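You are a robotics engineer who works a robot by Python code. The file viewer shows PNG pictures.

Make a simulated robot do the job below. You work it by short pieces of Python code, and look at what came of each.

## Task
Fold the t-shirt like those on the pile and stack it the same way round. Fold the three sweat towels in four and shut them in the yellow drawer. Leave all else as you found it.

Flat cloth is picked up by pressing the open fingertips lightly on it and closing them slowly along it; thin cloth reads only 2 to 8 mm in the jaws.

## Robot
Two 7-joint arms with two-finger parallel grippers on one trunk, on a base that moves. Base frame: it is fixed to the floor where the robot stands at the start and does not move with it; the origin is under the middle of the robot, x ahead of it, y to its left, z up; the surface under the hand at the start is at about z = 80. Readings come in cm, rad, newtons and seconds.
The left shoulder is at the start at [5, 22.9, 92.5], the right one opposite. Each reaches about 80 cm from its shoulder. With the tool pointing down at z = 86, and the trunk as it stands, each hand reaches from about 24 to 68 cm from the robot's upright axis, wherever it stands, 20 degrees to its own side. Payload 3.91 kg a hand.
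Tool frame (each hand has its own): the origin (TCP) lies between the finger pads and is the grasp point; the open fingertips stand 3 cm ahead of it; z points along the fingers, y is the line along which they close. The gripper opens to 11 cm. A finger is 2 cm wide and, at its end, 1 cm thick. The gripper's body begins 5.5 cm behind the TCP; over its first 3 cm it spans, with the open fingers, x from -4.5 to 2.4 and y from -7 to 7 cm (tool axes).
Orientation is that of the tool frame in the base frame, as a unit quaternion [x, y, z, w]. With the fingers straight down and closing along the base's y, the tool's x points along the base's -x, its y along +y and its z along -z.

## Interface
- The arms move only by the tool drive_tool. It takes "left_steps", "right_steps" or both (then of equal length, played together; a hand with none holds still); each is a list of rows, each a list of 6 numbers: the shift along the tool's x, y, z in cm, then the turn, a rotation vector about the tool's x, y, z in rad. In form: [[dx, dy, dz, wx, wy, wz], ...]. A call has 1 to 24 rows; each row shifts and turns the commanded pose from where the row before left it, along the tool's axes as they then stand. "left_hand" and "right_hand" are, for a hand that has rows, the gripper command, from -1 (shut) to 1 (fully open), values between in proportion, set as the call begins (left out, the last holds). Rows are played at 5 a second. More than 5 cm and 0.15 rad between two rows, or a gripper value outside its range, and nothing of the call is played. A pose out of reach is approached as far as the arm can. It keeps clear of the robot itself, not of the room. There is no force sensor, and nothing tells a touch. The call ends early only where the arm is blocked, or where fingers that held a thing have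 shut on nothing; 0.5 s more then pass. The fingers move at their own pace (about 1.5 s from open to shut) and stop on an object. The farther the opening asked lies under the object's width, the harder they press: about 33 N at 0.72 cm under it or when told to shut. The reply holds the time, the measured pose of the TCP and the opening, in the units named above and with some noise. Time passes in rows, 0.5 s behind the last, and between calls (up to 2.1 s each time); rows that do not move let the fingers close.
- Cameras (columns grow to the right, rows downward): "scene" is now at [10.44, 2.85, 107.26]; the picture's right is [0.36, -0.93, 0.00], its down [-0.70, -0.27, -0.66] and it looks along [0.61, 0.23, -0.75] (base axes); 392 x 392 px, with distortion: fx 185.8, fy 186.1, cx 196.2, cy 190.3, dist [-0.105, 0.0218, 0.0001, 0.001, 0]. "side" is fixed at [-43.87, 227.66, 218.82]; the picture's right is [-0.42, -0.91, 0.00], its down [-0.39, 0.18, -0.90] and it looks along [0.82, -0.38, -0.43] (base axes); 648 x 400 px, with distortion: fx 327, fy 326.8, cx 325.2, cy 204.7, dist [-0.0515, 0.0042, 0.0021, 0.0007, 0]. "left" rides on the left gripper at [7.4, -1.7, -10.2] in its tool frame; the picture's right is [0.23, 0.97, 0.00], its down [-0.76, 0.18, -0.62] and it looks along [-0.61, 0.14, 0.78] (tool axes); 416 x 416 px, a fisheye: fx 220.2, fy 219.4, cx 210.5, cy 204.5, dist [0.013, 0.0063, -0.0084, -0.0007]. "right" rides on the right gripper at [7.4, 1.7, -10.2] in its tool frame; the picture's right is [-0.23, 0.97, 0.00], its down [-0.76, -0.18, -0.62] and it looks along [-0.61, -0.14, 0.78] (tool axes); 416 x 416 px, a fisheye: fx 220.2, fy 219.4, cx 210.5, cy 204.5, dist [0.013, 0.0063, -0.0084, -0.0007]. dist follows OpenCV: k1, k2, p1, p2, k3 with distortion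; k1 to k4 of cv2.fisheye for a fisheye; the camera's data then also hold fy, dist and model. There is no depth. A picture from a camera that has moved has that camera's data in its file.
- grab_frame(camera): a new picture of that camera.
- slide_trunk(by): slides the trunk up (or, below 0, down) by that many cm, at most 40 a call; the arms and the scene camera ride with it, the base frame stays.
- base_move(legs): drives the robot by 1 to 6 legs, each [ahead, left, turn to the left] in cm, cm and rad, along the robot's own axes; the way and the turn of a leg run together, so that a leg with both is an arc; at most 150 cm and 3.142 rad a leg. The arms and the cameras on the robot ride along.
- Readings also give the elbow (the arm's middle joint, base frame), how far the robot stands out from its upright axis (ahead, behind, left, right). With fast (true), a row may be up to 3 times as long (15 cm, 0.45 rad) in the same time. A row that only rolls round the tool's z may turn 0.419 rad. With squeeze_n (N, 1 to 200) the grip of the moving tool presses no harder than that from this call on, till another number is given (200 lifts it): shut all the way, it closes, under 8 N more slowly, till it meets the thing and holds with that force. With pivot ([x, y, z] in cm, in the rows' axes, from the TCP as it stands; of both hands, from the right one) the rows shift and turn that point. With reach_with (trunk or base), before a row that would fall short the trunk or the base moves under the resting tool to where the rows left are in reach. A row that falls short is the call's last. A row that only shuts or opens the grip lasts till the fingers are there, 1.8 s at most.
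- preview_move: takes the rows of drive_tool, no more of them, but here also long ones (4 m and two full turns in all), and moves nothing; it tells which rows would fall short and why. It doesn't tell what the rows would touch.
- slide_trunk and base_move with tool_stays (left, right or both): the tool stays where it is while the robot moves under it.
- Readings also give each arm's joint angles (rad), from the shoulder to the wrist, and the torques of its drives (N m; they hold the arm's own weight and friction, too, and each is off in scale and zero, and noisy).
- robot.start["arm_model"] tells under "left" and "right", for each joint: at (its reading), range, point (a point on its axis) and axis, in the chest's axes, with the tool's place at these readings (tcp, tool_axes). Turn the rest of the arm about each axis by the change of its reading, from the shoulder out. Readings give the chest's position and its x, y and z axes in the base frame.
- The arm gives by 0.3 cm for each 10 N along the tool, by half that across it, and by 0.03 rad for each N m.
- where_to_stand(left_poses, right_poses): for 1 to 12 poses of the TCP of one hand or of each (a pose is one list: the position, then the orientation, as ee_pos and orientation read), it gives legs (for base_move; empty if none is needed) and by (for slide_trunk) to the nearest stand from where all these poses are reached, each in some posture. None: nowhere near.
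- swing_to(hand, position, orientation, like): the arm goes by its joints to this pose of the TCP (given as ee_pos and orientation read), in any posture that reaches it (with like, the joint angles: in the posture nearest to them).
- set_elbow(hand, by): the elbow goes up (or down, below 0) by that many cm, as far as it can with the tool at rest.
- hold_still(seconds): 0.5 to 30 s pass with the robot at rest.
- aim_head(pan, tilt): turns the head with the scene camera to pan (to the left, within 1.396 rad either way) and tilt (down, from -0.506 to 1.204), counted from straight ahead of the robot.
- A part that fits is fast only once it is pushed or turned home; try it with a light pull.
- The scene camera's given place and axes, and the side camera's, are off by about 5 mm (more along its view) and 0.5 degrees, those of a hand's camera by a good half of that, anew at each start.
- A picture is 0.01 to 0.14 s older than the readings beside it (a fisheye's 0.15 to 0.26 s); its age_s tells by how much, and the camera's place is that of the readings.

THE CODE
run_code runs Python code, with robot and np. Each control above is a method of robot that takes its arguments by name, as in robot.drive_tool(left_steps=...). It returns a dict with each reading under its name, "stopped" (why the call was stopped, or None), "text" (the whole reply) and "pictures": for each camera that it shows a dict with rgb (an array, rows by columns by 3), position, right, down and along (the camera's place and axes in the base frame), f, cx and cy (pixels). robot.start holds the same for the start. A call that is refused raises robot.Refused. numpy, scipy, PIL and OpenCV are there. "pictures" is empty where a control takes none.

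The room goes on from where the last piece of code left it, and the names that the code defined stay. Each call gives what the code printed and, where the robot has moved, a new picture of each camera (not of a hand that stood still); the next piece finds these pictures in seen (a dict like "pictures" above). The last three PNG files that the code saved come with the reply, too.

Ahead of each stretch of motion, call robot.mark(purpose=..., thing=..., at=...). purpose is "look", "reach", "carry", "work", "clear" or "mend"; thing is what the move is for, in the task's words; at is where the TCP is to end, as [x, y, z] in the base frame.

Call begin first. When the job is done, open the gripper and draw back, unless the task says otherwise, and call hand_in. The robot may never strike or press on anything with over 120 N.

Request:
begin()

```text
The code runs in /workdir/runs/start0.
time: 0.0
left_ee_pos: [40.02, 26.76, 81.46]
left_orientation: [0.0, 1.0, 0.001, 0.002]
left_finger_gap: 10.99
left_joint angles: [1.801, 1.089, -1.58, 2.012, 1.747, -1.7, 0.934]
left_joint torques: [9.87, -1.15, 5.34, -0.86, 0.06, 0.0, 0.0]
left_elbow: [20.72, 49.4, 96.19]
right_ee_pos: [45.24, -5.98, 90.2]
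right_orientation: [-0.003, 1.0, 0.001, -0.003]
right_finger_gap: 10.99
right_joint angles: [1.979, 0.38, -1.593, 1.529, -1.189, 1.714, -1.976]
right_joint torques: [13.29, 0.94, 5.13, -1.86, 0.02, -0.04, -0.03]
right_elbow: [32.1, -32.6, 104.19]
trunk travel left (down, up): [-14.5, 35.8]
robot x, y, heading: [-0.29, 0.17, 0.003]
stands out: [50.0, 30.0, 56.0, 39.0]
chest position: [0.01, -0.01, 92.54]
chest axes: [[1.0, 0.0, 0.0], [0.0, 1.0, 0.0], [0.0, 0.0, 1.0]]
head pan, tilt: [0.363, 0.853]
at 0 s; pictures: scene, right, left, side
```

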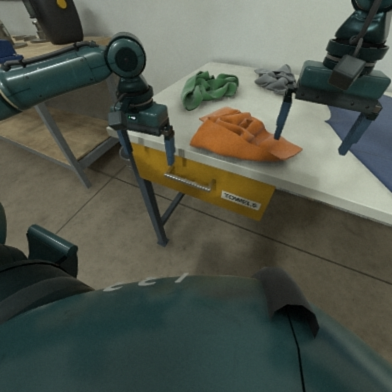

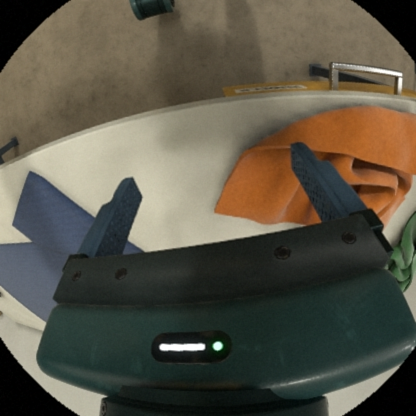

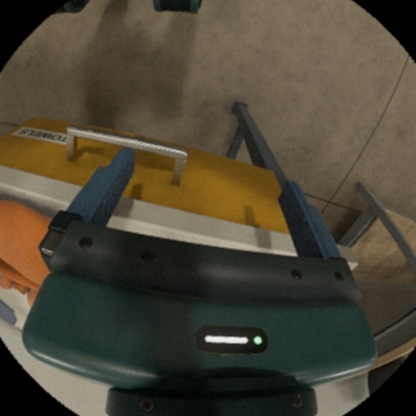

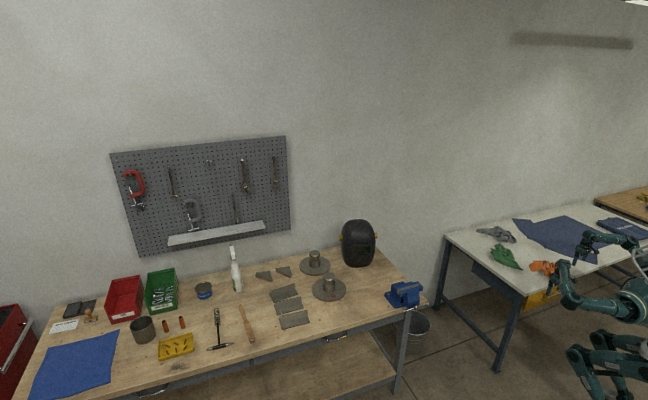

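```python
from PIL import Image
import cv2, json
s=robot.start
print(s.keys())
for k,v in s['pictures'].items():
    print(k,{a:(b if a!='rgb' else b.shape) for a,b in v.items()})
print(s['arm_model'])
def save(p,name,scale=3,crop=None):
    im=Image.fromarray(np.asarray(p['rgb']).astype(np.uint8))
    if crop: im=im.crop(crop)
    im=im.resize((int(im.width*scale),int(im.height*scale)),Image.LANCZOS)
    im.save(name)
save(s['pictures']['scene'],'scene.png',3)
save(s['pictures']['side'],'side.png',5,(420,170,648,400))
```

```text
dict_keys(['stopped', 'text', 'time', 'left_ee_pos', 'left_orientation', 'left_finger_gap', 'left_joint angles', 'left_joint torques', 'left_elbow', 'right_ee_pos', 'right_orientation', 'right_finger_gap', 'right_joint angles', 'right_joint torques', 'right_elbow', 'trunk travel left (down, up)', 'robot x, y, heading', 'stands out', 'chest position', 'chest axes', 'head pan, tilt', 'pictures', 'arm_model'])
scene {'position': array([ 10.44,   2.85, 107.26]), 'right': array([ 0.3554, -0.9347,  0.    ]), 'down': array([-0.7043, -0.2678, -0.6575]), 'along': array([ 0.6145,  0.2337, -0.7535]), 'f': 185.8, 'cx': 196.2, 'cy': 190.3, 'fy': 186.1, 'dist': array([-1.05e-01,  2.18e-02,  1.00e-04,  1.00e-03,  0.00e+00]), 'model': 'radial', 'age_s': 0.121, 'rgb': (392, 392, 3)}
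right {'position': array([ 38.02,  -4.38, 100.58]), 'right': array([2.219e-01, 9.750e-01, 4.000e-04]), 'down': array([ 0.7655, -0.1745,  0.6193]), 'along': array([ 0.604 , -0.1371, -0.7851]), 'f': 220.2, 'cx': 210.5, 'cy': 204.5, 'fy': 219.4, 'dist': array([ 0.013 ,  0.0063, -0.0084, -0.0007]), 'model': 'fisheye', 'age_s': 0.183, 'rgb': (416, 416, 3)}
left {'position': array([32.63, 25.06, 91.72]), 'right': array([-0.2259,  0.9742,  0.001 ]), 'down': array([0.7588, 0.1754, 0.6273]), 'along': array([ 0.6109,  0.1425, -0.7788]), 'f': 220.2, 'cx': 210.5, 'cy': 204.5, 'fy': 219.4, 'dist': array([ 0.013 ,  0.0063, -0.0084, -0.0007]), 'model': 'fisheye', 'age_s': 0.199, 'rgb': (416, 416, 3)}
side {'position': array([-43.87, 227.66, 218.82]), 'right': array([-0.4233, -0.906 ,  0.    ]), 'down': array([-0.3936,  0.1839, -0.9007]), 'along': array([ 0.816 , -0.3813, -0.4345]), 'f': 327.0, 'cx': 325.2, 'cy': 204.7, 'fy': 326.8, 'dist': array([-0.0515,  0.0042,  0.0021,  0.0007,  0.    ]), 'model': 'radial', 'age_s': 0.116, 'rgb': (400, 648, 3)}
{'left': {'at': [1.80118, 1.08891, -1.57935, 2.01236, 1.74725, -1.70082, 0.93393], 'range': [[-1.15192, 2.96706], [-0.40143, 2.56563], [-2.56563, 2.56563], [0.03491, 2.51327], [-2.86234, 2.86234], [-2.00713, 2.00713], [-3.00197, 3.00197]], 'point': [[5.0, 16.46, 0.0], [5.0, 22.9, 0.0], [9.2, 31.14, 0.98], [20.72, 49.44, 3.67], [27.92, 42.99, 5.28], [39.94, 26.72, 7.93], [39.96, 26.73, 2.43]], 'axis': [[0.0, -1.0, 0.0], [-0.2284, 0.0, 0.9736], [-0.4512, -0.8861, -0.1058], [0.2209, 0.004, -0.9753], [-0.589, 0.7976, -0.1302], [-0.8041, -0.5945, -0.0046], [-0.004, -0.0022, 1.0]], 'slides': [False, False, False, False, False, False, False], 'tcp': [40.02, 26.77, -11.07], 'tool_axes': [[-1.0, 0.0001, -0.004], [0.0001, 1.0, 0.0022], [0.004, 0.0022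, -1.0]]}, 'right': {'at': [1.9792, 0.38048, -1.59331, 1.52961, -1.18909, 1.71374, -1.97554], 'range': [[-1.15192, 2.96706], [-0.40143, 2.56563], [-2.56563, 2.56563], [0.03491, 2.51327], [-2.86234, 2.86234], [-2.00713, 2.00713], [-3.00197, 3.00197]], 'point': [[5.0, -16.46, 0.0], [5.0, -22.9, 0.0], [12.92, -26.35, 3.43], [32.11, -32.56, 11.69], [37.48, -24.62, 13.77], [45.32, -6.01, 16.67], [45.29, -6.0, 11.17]], 'axis': [[0.0, -1.0, 0.0], [0.3972, 0.0, -0.9177], [0.8521, -0.3714, 0.3688], [-0.3894, 0.021, 0.9208], [0.3845, 0.9122, 0.1418], [-0.9218, 0.3877, 0.0059], [-0.0057, 0.0017, -1.0]], 'slides': [False, False, False, False, False, False, False], 'tcp': [45.22, -5.98, -2.33], 'tool_axes': [[-1.0, -0.0066, 0.0057], [-0.0066, 1.0, 0.0018], [-0.0057, 0.0017, -1.0]]}}
at 0 s; pictures: scene.png, side.png
```

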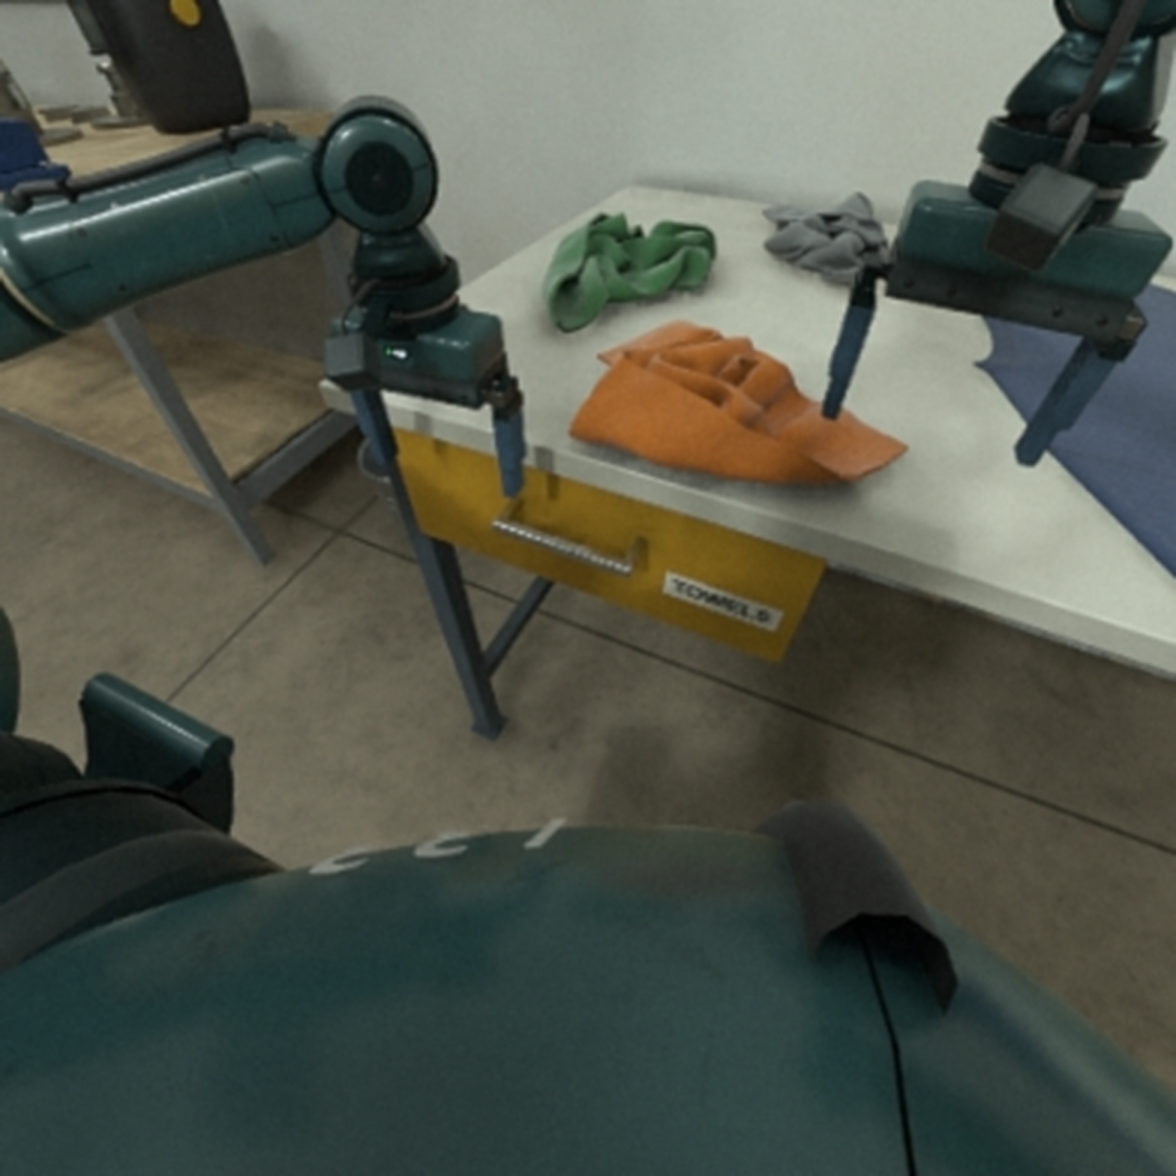

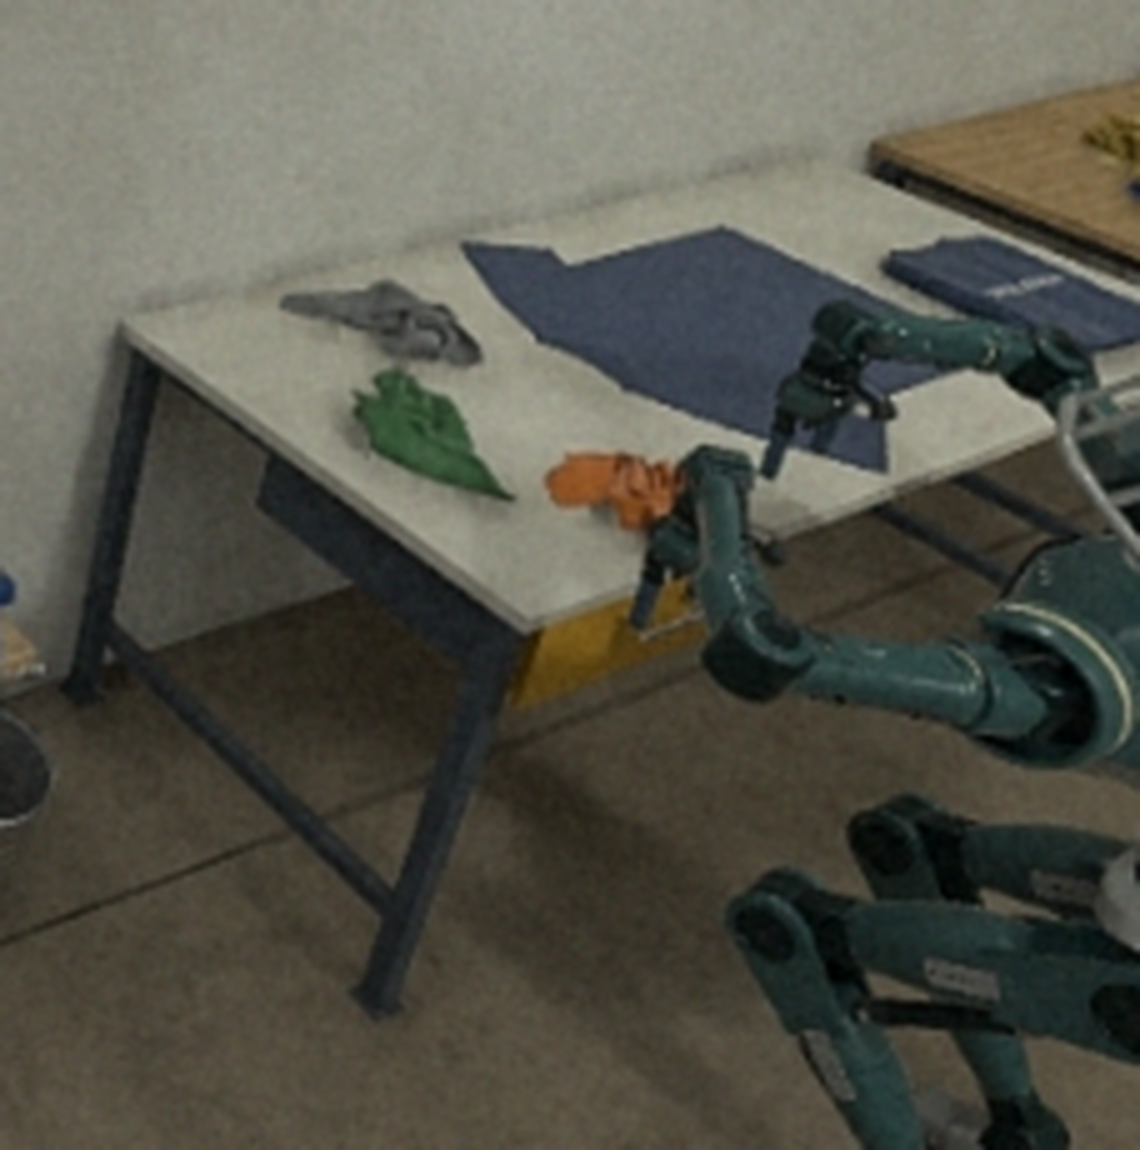

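```python
from scipy.spatial.transform import Rotation as Rot
from PIL import ImageDraw
def Rc(p): return np.array([p['right'],p['down'],p['along']],float)
def proj(p,P):
    P=np.asarray(P,float); sh=P.shape[:-1]; Q=(P.reshape(-1,3)-p['position'])@Rc(p).T
    d=np.asarray(p['dist'],float)
    if p['model']=='fisheye':
        r=np.hypot(Q[:,0],Q[:,1]); th=np.arctan2(r,Q[:,2]); t2=th*th
        td=th*(1+d[0]*t2+d[1]*t2**2+d[2]*t2**3+d[3]*t2**4)
        s=td/np.maximum(r,1e-9); x=Q[:,0]*s; y=Q[:,1]*s; bad=th>1.35
    else:
        z=np.maximum(Q[:,2],1e-6); a=Q[:,0]/z; b=Q[:,1]/z; r2=a*a+b*b
        k=1+d[0]*r2+d[1]*r2**2+d[4]*r2**3
        x=a*k+2*d[2]*a*b+d[3]*(r2+2*a*a); y=b*k+d[2]*(r2+2*b*b)+2*d[3]*a*b; bad=(Q[:,2]<=0)|(r2>4.5)
    uv=np.stack([p['f']*x+p['cx'],p['fy']*y+p['cy']],-1); uv[bad]=-1000
    return uv.reshape(sh+(2,))
def ray(p,u,v):
    K=np.array([[p['f'],0,p['cx']],[0,p['fy'],p['cy']],[0,0,1.]]); d=np.asarray(p['dist'],float)
    if p['model']=='fisheye':
        x=(u-p['cx'])/p['f']; y=(v-p['cy'])/p['fy']; td=np.hypot(x,y); th=td
        for _ in range(30):
            t2=th*th; th=td/(1+d[0]*t2+d[1]*t2**2+d[2]*t2**3+d[3]*t2**4)
        q=np.array([x/max(td,1e-9)*np.sin(th),y/max(td,1e-9)*np.sin(th),np.cos(th)])
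    else:
        a=cv2.undistortPointsIter(np.array([[[u,v]]],float),K,d,None,None,(3,100,1e-9))[0,0]; q=np.array([a[0],a[1],1.])
    w=q@Rc(p); return w/np.linalg.norm(w)
def back(p,u,v,z=80.):
    w=ray(p,u,v); o=np.asarray(p['position'],float); return o+w*(z-o[2])/w[2]
def tri(obs):
    A=np.zeros((3,3)); b=np.zeros(3)
    for p,u,v in obs:
        w=ray(p,u,v); M=np.eye(3)-np.outer(w,w); A+=M; b+=M@p['position']
    X=np.linalg.solve(A,b)
    return X,[np.round(proj(p,X)-[u,v],1) for p,u,v in obs]
def top(p,name,xr,yr,z=80.,s=8,grid=10,marks=None,gain=1.0):
    # picture: up = +x, left = +y
    H=int((xr[1]-xr[0])*s); W=int((yr[1]-yr[0])*s)
    X=xr[1]-(np.arange(H)+.5)/s; Y=yr[1]-(np.arange(W)+.5)/s
    P=np.stack([np.repeat(X[:,None],W,1),np.repeat(Y[None],H,0),np.full((H,W),z)],-1)
    uv=proj(p,P).astype(np.float32)
    im=cv2.remap(np.asarray(p['rgb']).astype(np.uint8),uv[...,0],uv[...,1],cv2.INTER_CUBIC)
    im=np.clip(im.astype(float)*gain,0,255).astype(np.uint8)
    if name is None: return im
    I=Image.fromarray(im); D=ImageDraw.Draw(I,'RGBA')
    if grid:
        for x in range(int(np.ceil(xr[0]/grid)*grid),int(xr[1])+1,grid):
            D.line([(0,(xr[1]-x)*s),(W,(xr[1]-x)*s)],fill=(255,255,0,70)); D.text((2,(xr[1]-x)*s),str(x),fill=(255,0,0,255))
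        for y in range(int(np.ceil(yr[0]/grid)*grid),int(yr[1])+1,grid):
            D.line([((yr[1]-y)*s,0),((yr[1]-y)*s,H)],fill=(255,255,0,70)); D.text(((yr[1]-y)*s+2,2),str(y),fill=(255,0,0,255))
    for m in (marks or []):
        a,b=(yr[1]-m[1])*s,(xr[1]-m[0])*s; D.ellipse([a-3,b-3,a+3,b+3],outline=(255,0,255,255))
    I.save(name); return im
def avg(cam,n=6):
    ps=[robot.grab_frame(camera=cam) for _ in range(n)]
    ps=[q['pictures'][cam] if 'pictures' in q else q for q in ps]
    p=dict(ps[-1]); p['rgb']=np.mean([q['rgb'].astype(float) for q in ps],0).round().astype(np.uint8); return p
S0=avg('side',12); C0=avg('scene',6)
top(S0,'side_top.png',(20,150),(-130,60),s=6)
top(C0,'scene_top.png',(20,150),(-60,60),s=8)
save(S0,'side.png',8,(500,185,648,290))
```

```text
at 0 s; pictures: side_top.png, scene_top.png, side.png
```

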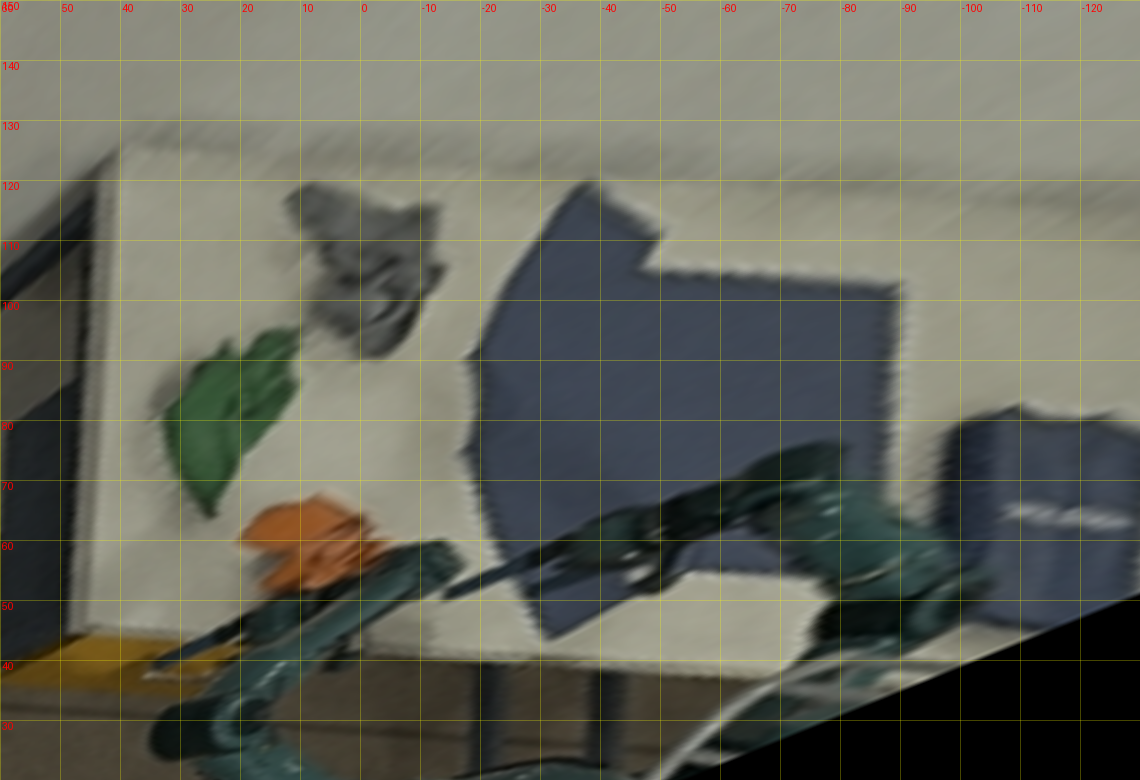

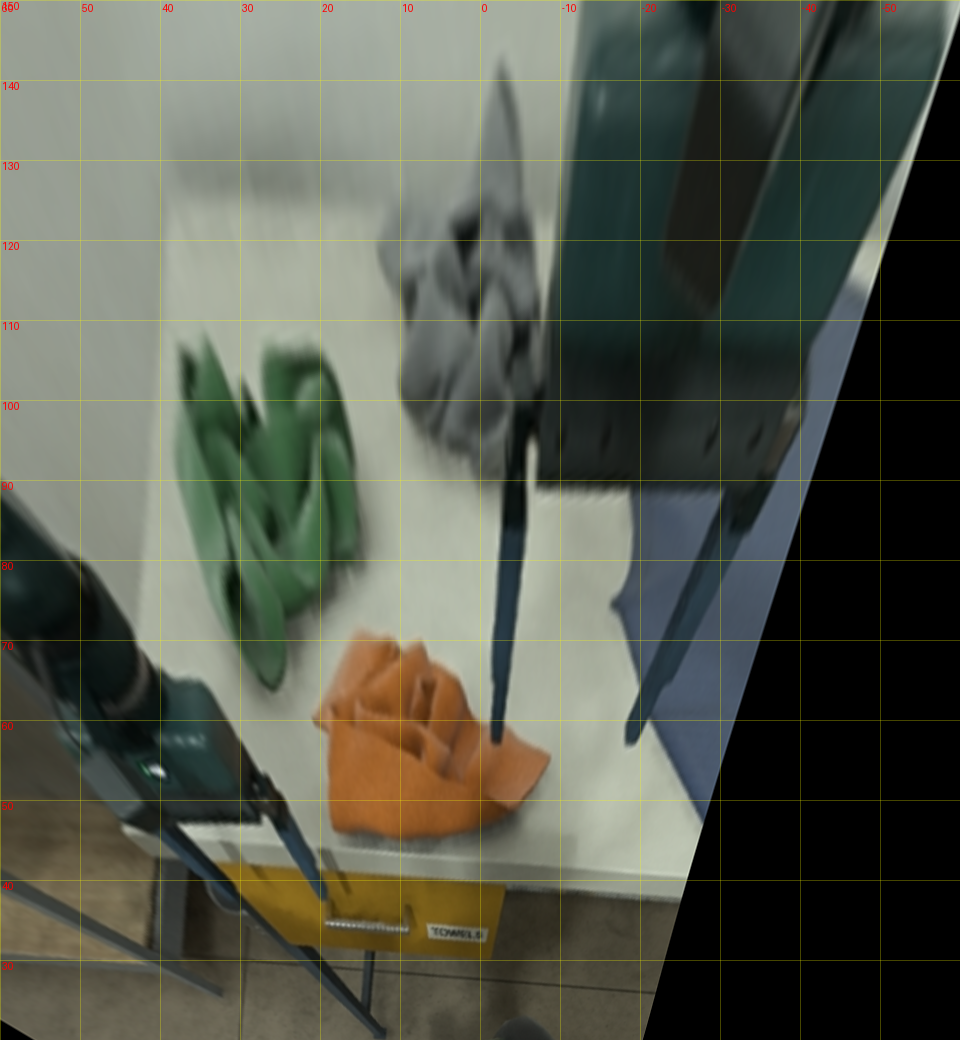

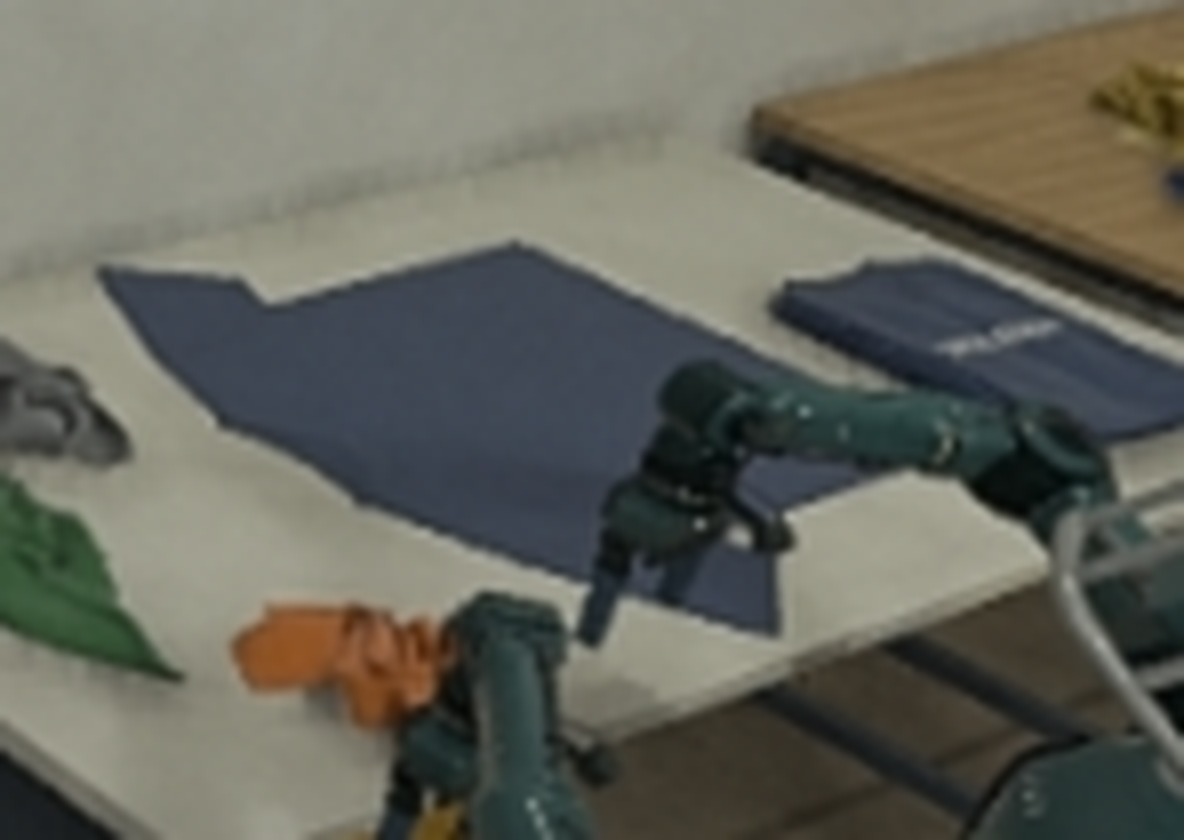

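```python
robot.mark(purpose="look",thing="t-shirt and pile",at=[45.2,-6,120])
r=robot.slide_trunk(by=30)
r=robot.aim_head(pan=-0.75,tilt=0.65)
print(r['text'])
C1=avg('scene',6); S1=avg('side',8)
save(C1,'scene.png',3)
top(C1,'scene_top.png',(20,140),(-150,20),s=7)
save(S1,'side.png',5,(420,140,648,400))
```

```text
time: 6.0
left_ee_pos: [40.02, 26.77, 111.47]
left_orientation: [0.0, 1.0, 0.001, 0.002]
left_finger_gap: 10.99
left_joint angles: [1.803, 1.087, -1.58, 2.011, 1.749, -1.702, 0.934]
left_joint torques: [9.86, -1.16, 5.33, -0.88, 0.09, 0.0, 0.0]
left_elbow: [20.71, 49.4, 126.2]
right_ee_pos: [45.22, -5.97, 120.21]
right_orientation: [-0.003, 1.0, 0.001, -0.003]
right_finger_gap: 10.99
right_joint angles: [1.983, 0.38, -1.597, 1.527, -1.185, 1.712, -1.977]
right_joint torques: [13.29, 0.64, 5.27, -1.94, -0.01, -0.02, -0.02]
right_elbow: [32.09, -32.51, 134.3]
trunk travel left (down, up): [-44.5, 5.8]
robot x, y, heading: [-0.29, 0.17, 0.003]
stands out: [50.0, 30.0, 56.0, 39.0]
chest position: [-0.01, -0.01, 122.45]
chest axes: [[1.0, 0.0, 0.0], [0.0, 1.0, 0.0], [0.0, 0.0, 1.0]]
head pan, tilt: [-0.75, 0.651]
at 6 s; pictures: scene, right, left, side, scene.png, scene_top.png, side.png
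```

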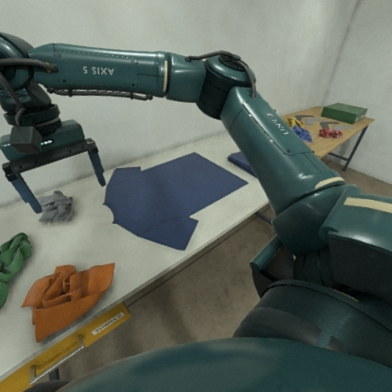

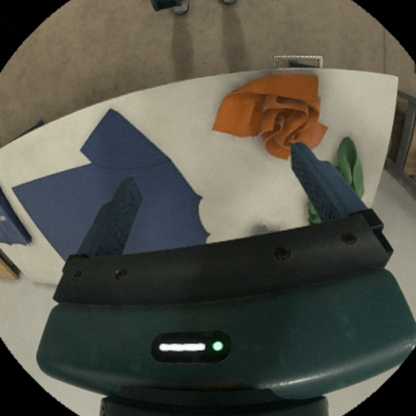

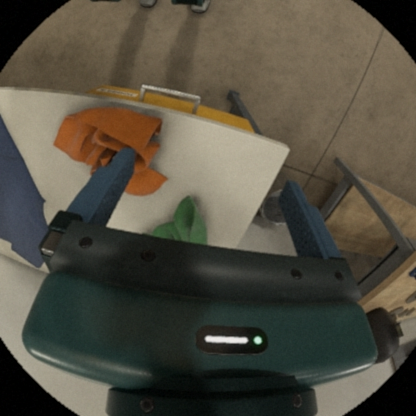

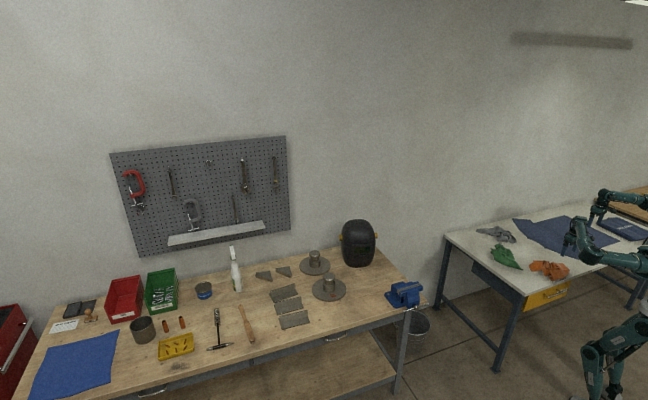

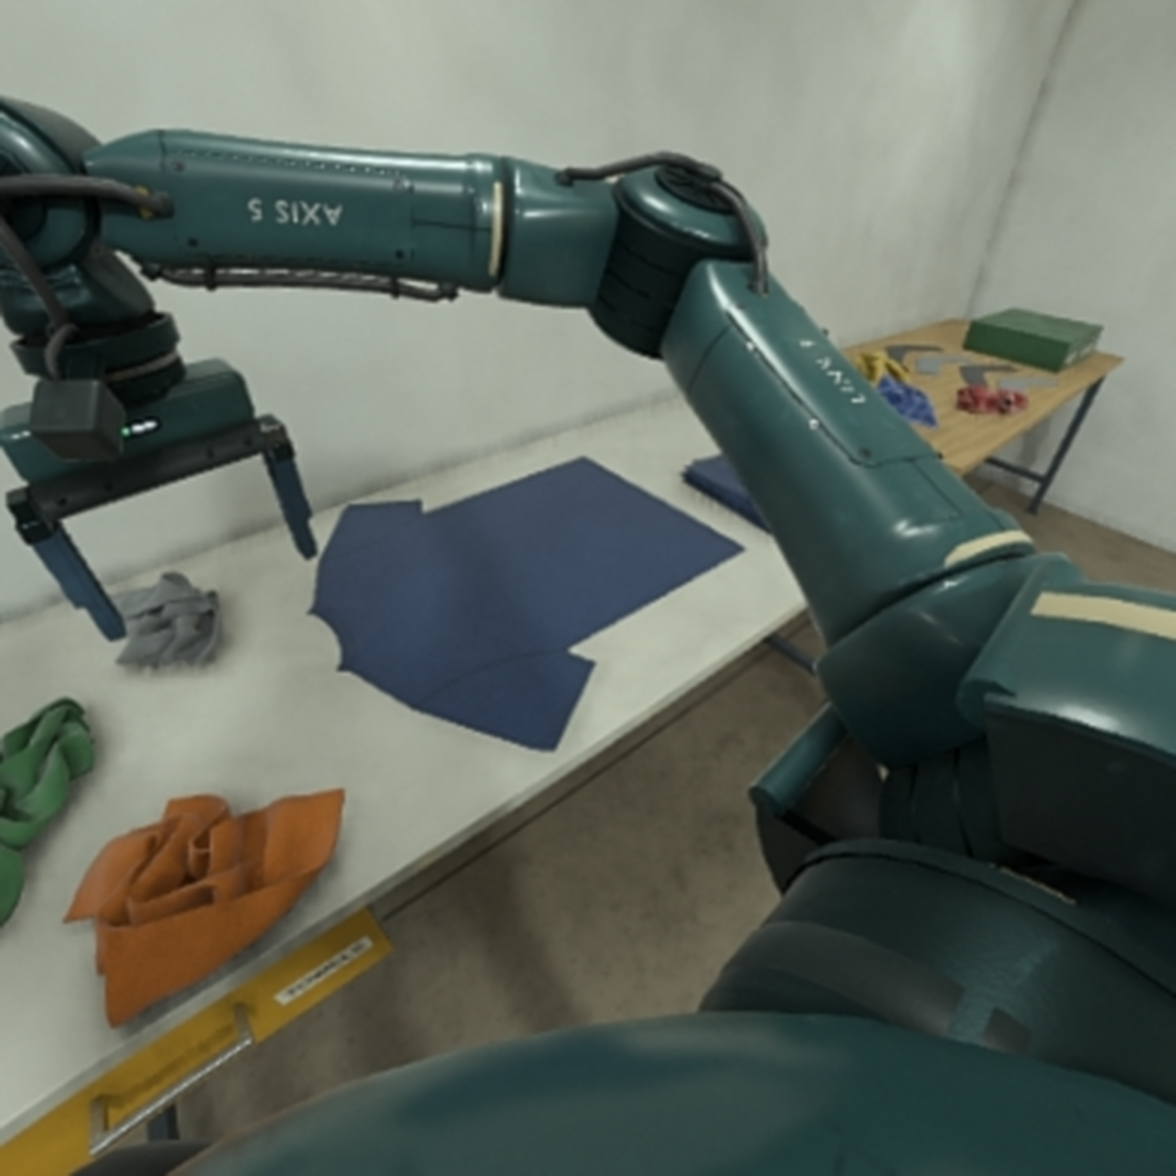

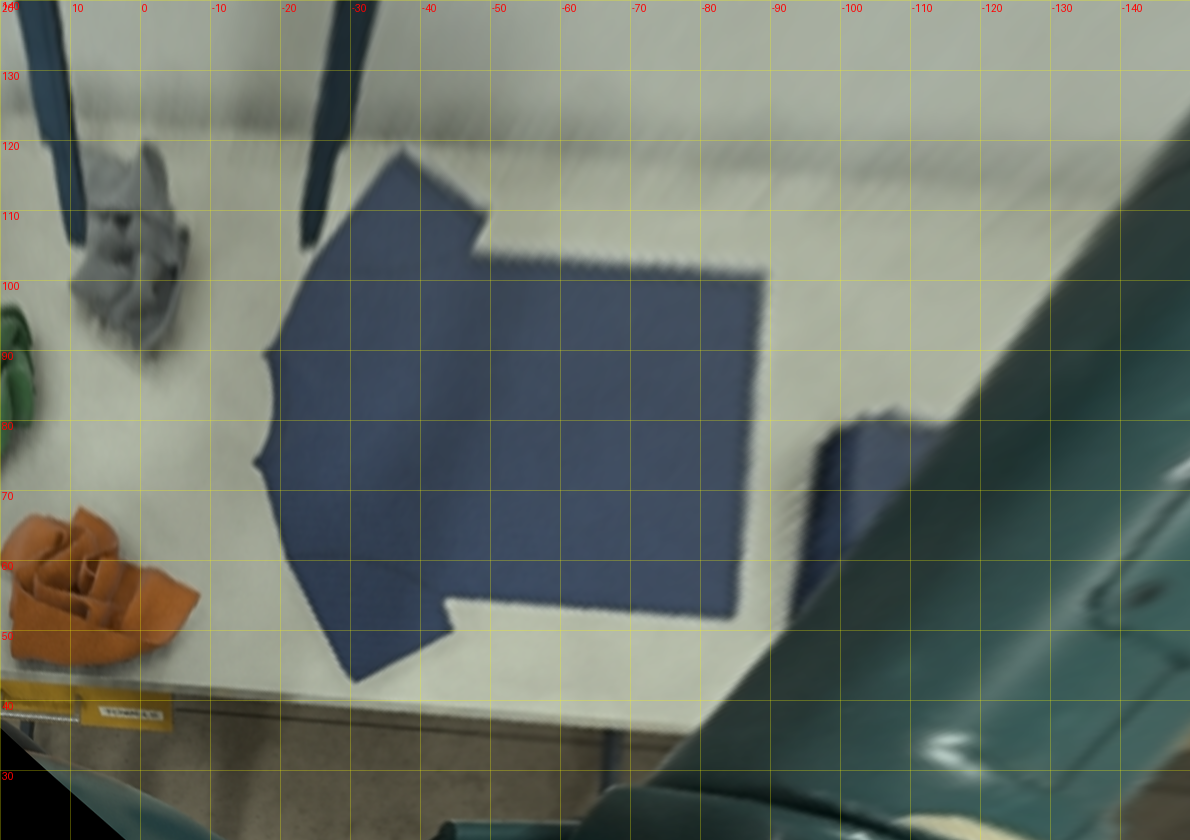

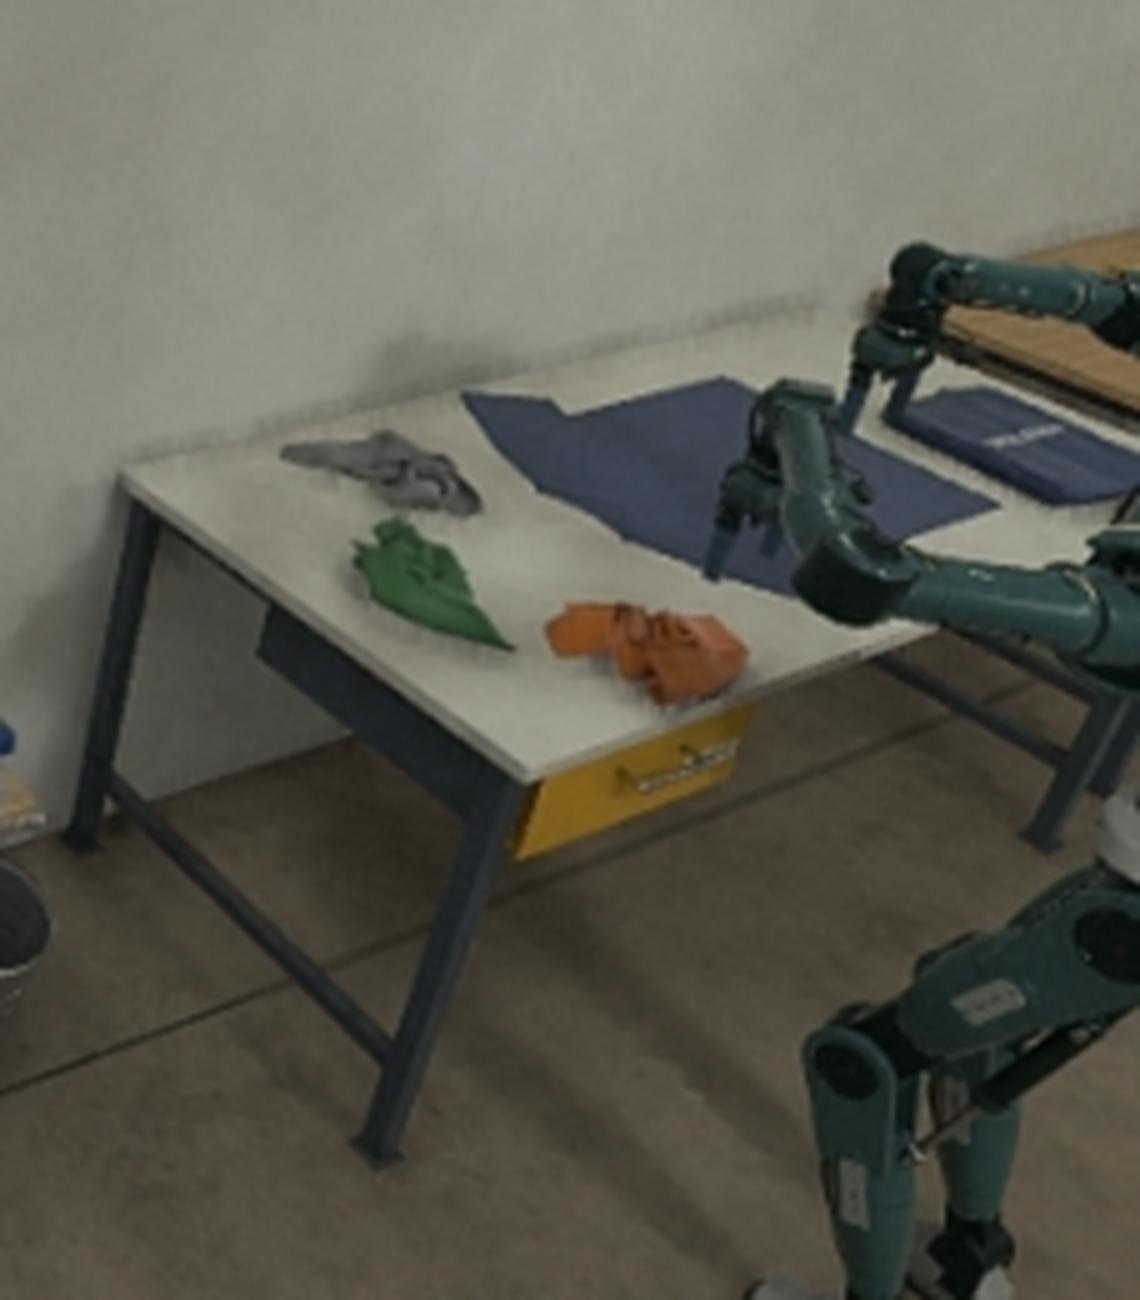

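```python
def aty(p,u,v,y):
    w=ray(p,u,v); o=np.asarray(p['position'],float); return (o+w*(y-o[1])/w[1]).round(1)
for n,(u,v) in dict(knee=(420+805/5,140+1050/5),waist=(420+1097/5,140+830/5),chest=(420+1090/5,140+545/5),thigh=(420+1020/5,140+925/5)).items():
    print(n,[aty(S1,u,v,y) for y in (0,8,15)])
for u,v in [(240,277),(280,280),(300,284),(330,295)]:
    print([back(C0,u,v,z).round(1) for z in (100,96,92,88)])
HL=avg('left',4); HR=avg('right',4)
top(HL,'a.png',(0,100),(-60,60),s=9); top(HR,'b.png',(0,100),(-130,50),s=7)
# table height by triangulation: table corner, shirt corners
print(tri([(C1,553/3-.33,750/3-.33),(HR,113,108.5),(S0,500+779/8-.44,185+635/8-.44)]))
print(tri([(C1,745/3-.33,549/3-.33),(HR,13,186.5)]))
print(tri([(C1,594/3-.33,662/3-.33),(HR,80.5,149)]))
print(tri([(C1,340/3-.33,670/3-.33),(HR,202,197)]))
save(HR,'c.png',3)
```

```text
knee [array([20.1,  0. , 31.7]), array([17.9,  8. , 38.3]), array([15.9, 15. , 44. ])]
waist [array([ 4.1,  0. , 85.2]), array([ 2.4,  8. , 89.9]), array([ 1., 15., 94.])]
chest [array([ 16.8,   0. , 117.8]), array([ 14.7,   8. , 121.4]), array([ 12.8,  15. , 124.5])]
thigh [array([ 6.2, -0. , 68.1]), array([ 4.4,  8. , 73.4]), array([ 2.9, 15. , 78. ])]
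[array([ 12.9,   2. , 100. ]), array([14.3,  1.6, 96. ]), array([15.6,  1.1, 92. ]), array([17. ,  0.7, 88. ])]
[array([ 13.3,   0.6, 100. ]), array([14.9, -0.7, 96. ]), array([16.4, -2. , 92. ]), array([18. , -3.2, 88. ])]
[array([ 13.4,  -0.2, 100. ]), array([15. , -1.9, 96. ]), array([16.6, -3.5, 92. ]), array([18.3, -5.2, 88. ])]
[array([ 13.3,  -1.3, 100. ]), array([14.9, -3.6, 96. ]), array([16.5, -5.9, 92. ]), array([18.1, -8.2, 88. ])]
(array([ 42.57907557, -29.90519273,  80.78064027]), [array([-1.8, -0. ]), array([-3.4, -0.3]), array([-0.2,  0.5])])
(array([ 53.67519607, -88.77831415,  76.42613006]), [array([-0.2,  0.8]), array([-0.6,  0.9])])
(array([ 50.35462312, -44.86626471,  79.0830428 ]), [array([-0.3,  0.8]), array([-1. ,  0.9])])
(array([ 75.07510529, -16.02145011,  78.38392115]), [array([-1.3,  1.1]), array([-2.2,  1. ])])
at 6 s; pictures: a.png, b.png, c.png
```

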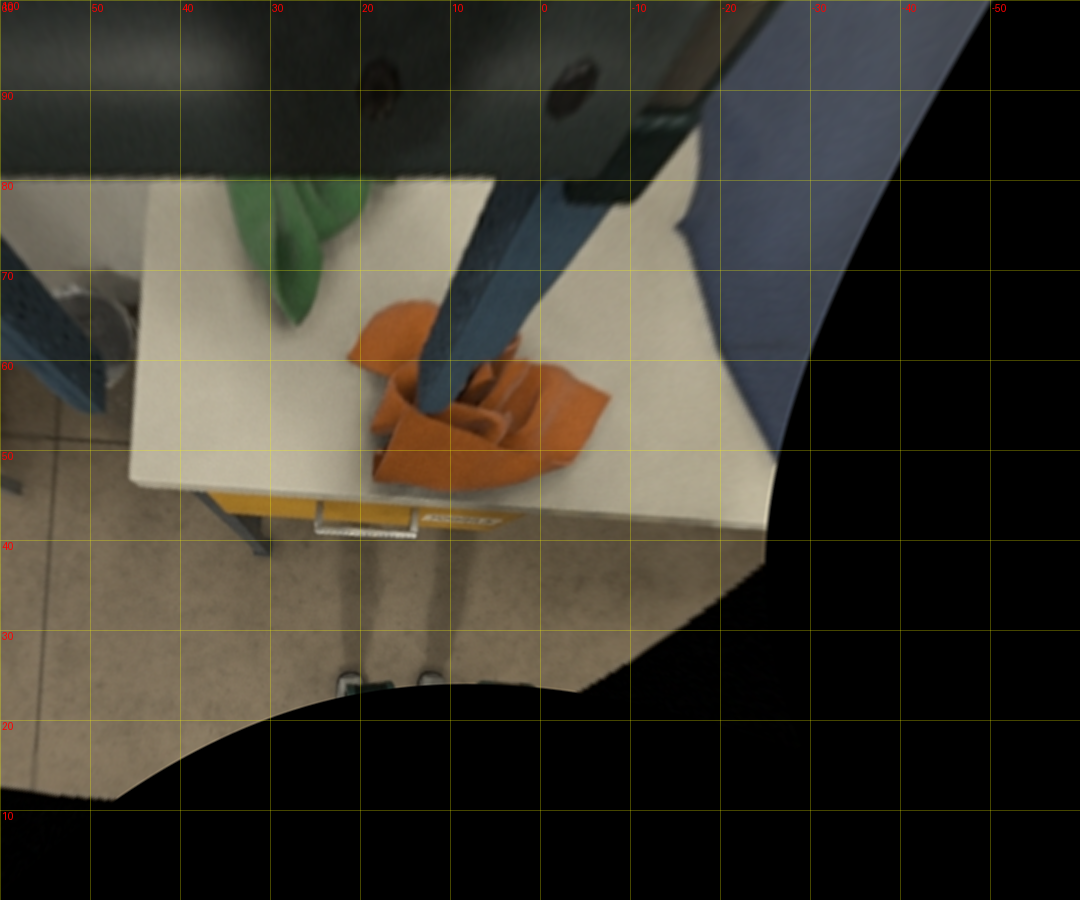

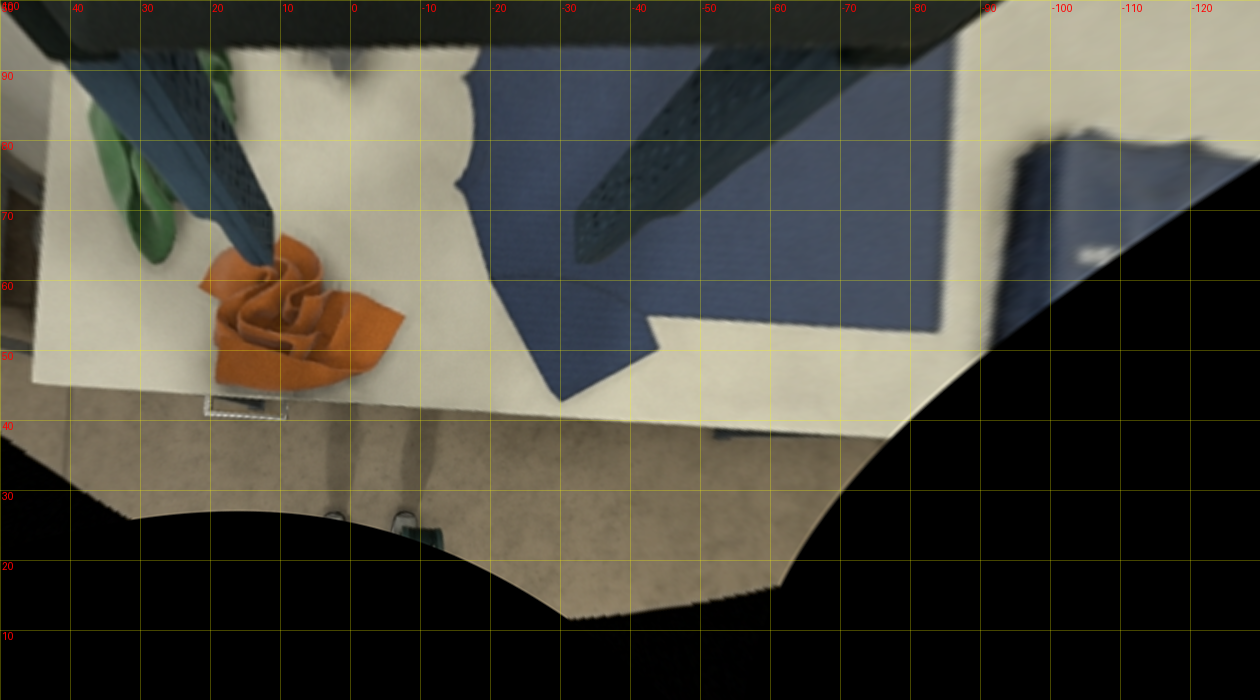

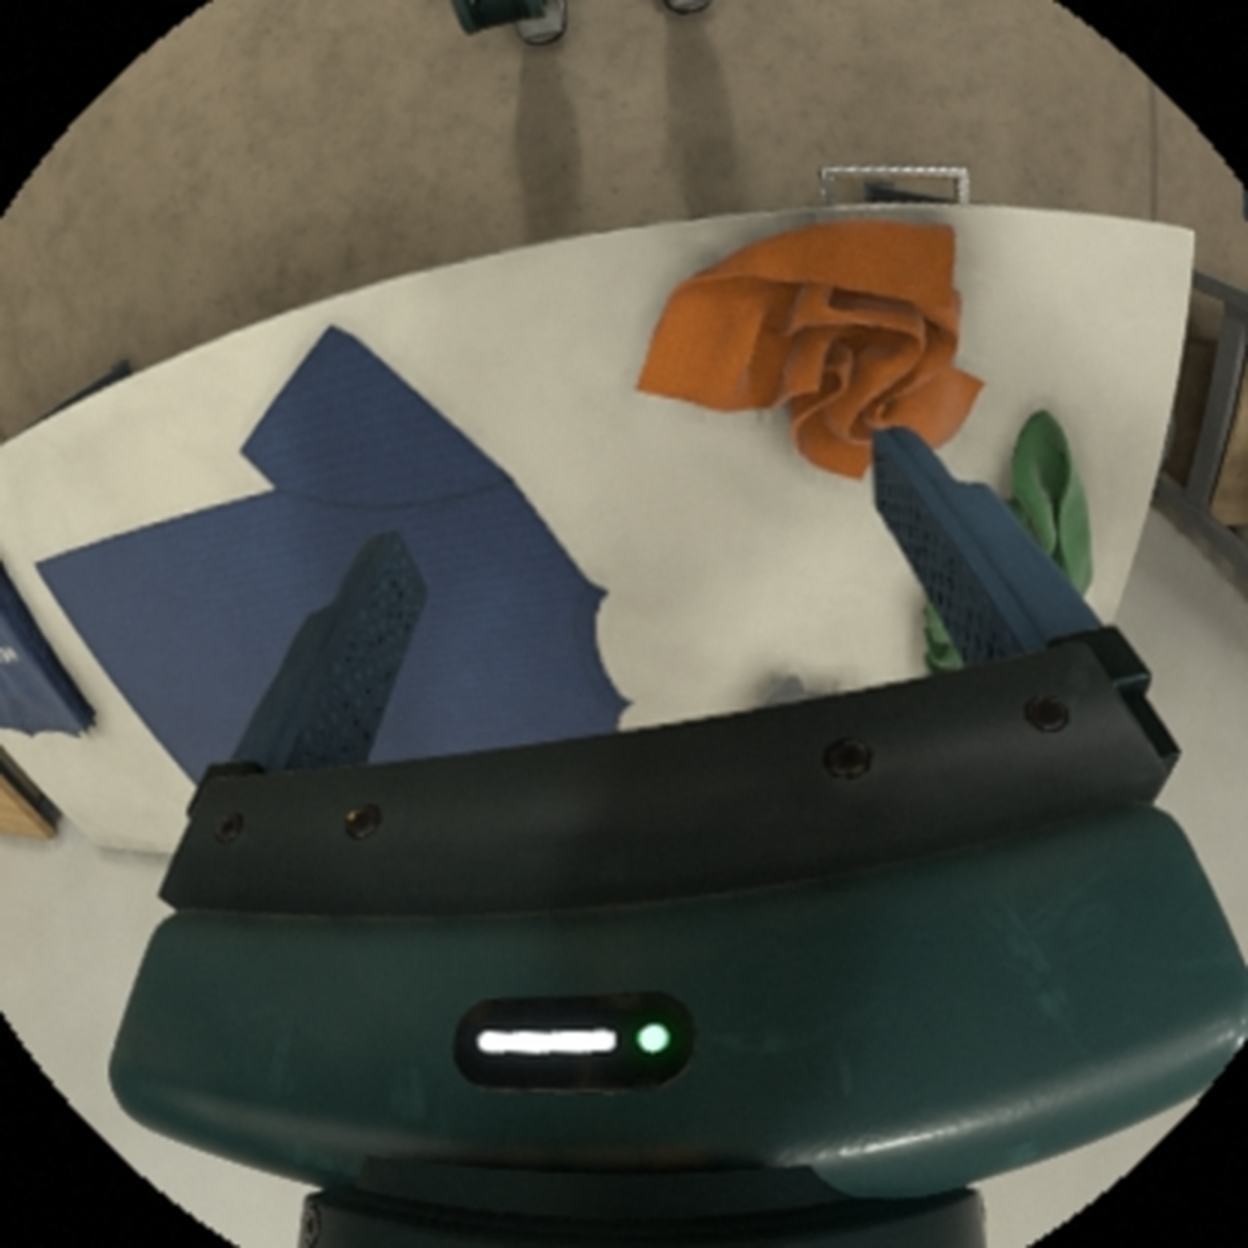

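```python
TH=-0.07; O=np.array([42.7,0.,0.]); RT=Rot.from_euler('z',TH).as_matrix()
def W(p): return O+RT@np.asarray(p,float)       # table frame -> base frame
def T(p): return RT.T@(np.asarray(p,float)-O)   # base frame -> table frame
def tcam(p):
    q=dict(p); q['position']=T(p['position'])
    for k in ('right','down','along'): q[k]=RT.T@np.asarray(p[k],float)
    return q
st=dict(r)
def upd(r):
    global st
    st={**st,**{k:v for k,v in r.items() if k!='pictures'}}
    if r.get('stopped'): print('STOPPED:',r['stopped'])
    return r
def leg_to(X,Y,h=0.):
    x,y,a=st['robot x, y, heading']; g=W([X,Y,0]); d=np.array([g[0]-x,g[1]-y]); t=TH+h-a
    m=a+t/2; c,s_=np.cos(m),np.sin(m); k=1 if abs(t)<1e-6 else (t/2)/np.sin(t/2)
    return [float(k*(c*d[0]+s_*d[1])),float(k*(-s_*d[0]+c*d[1])),float(t)]
def show():
    x,y,a=st['robot x, y, heading']
    print('t',st['time'],'base',T([x,y,0])[:2].round(1),round(a-TH,3),'chest z',st['chest position'][2])
    for h in ('left','right'):
        R=RT.T@Rot.from_quat(st[h+'_orientation']).as_matrix()
        print(h,T(st[h+'_ee_pos']).round(2),'z',R[:,2].round(2),'y',R[:,1].round(2),'gap',st[h+'_finger_gap'],'elb',T(st[h+'_elbow']).round(0),'q',np.round(st[h+'_joint angles'],2))
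robot.mark(purpose="reach",thing="t-shirt",at=W([24,-64,120]).tolist())
upd(robot.base_move(legs=[leg_to(-21,-58)]))
upd(robot.aim_head(pan=-0.35,tilt=0.75))
show()
C2=tcam(avg('scene',6)); HR=tcam(avg('right',6))
save(C2,'scene.png',3)
top(C2,'a.png',(-5,85),(-140,-5),s=9)
top(HR,'b.png',(-5,60),(-135,-70),s=14,z=84)
```

```text
t 12.5 base [-21.  -58.4] -0.004 chest z 122.45
left [ 19.27 -31.6  111.47] z [ 0.  0. -1.] y [0. 1. 0.] gap 10.99 elb [  0.  -9. 126.] q [ 1.8   1.09 -1.58  2.01  1.75 -1.7   0.93]
right [ 24.35 -64.33 120.22] z [-0.01  0.   -1.  ] y [-0.  1.  0.] gap 10.99 elb [ 11. -91. 134.] q [ 1.98  0.38 -1.6   1.53 -1.18  1.71 -1.98]
at 13 s; pictures: scene, right, left, side, scene.png, a.png, b.png
```

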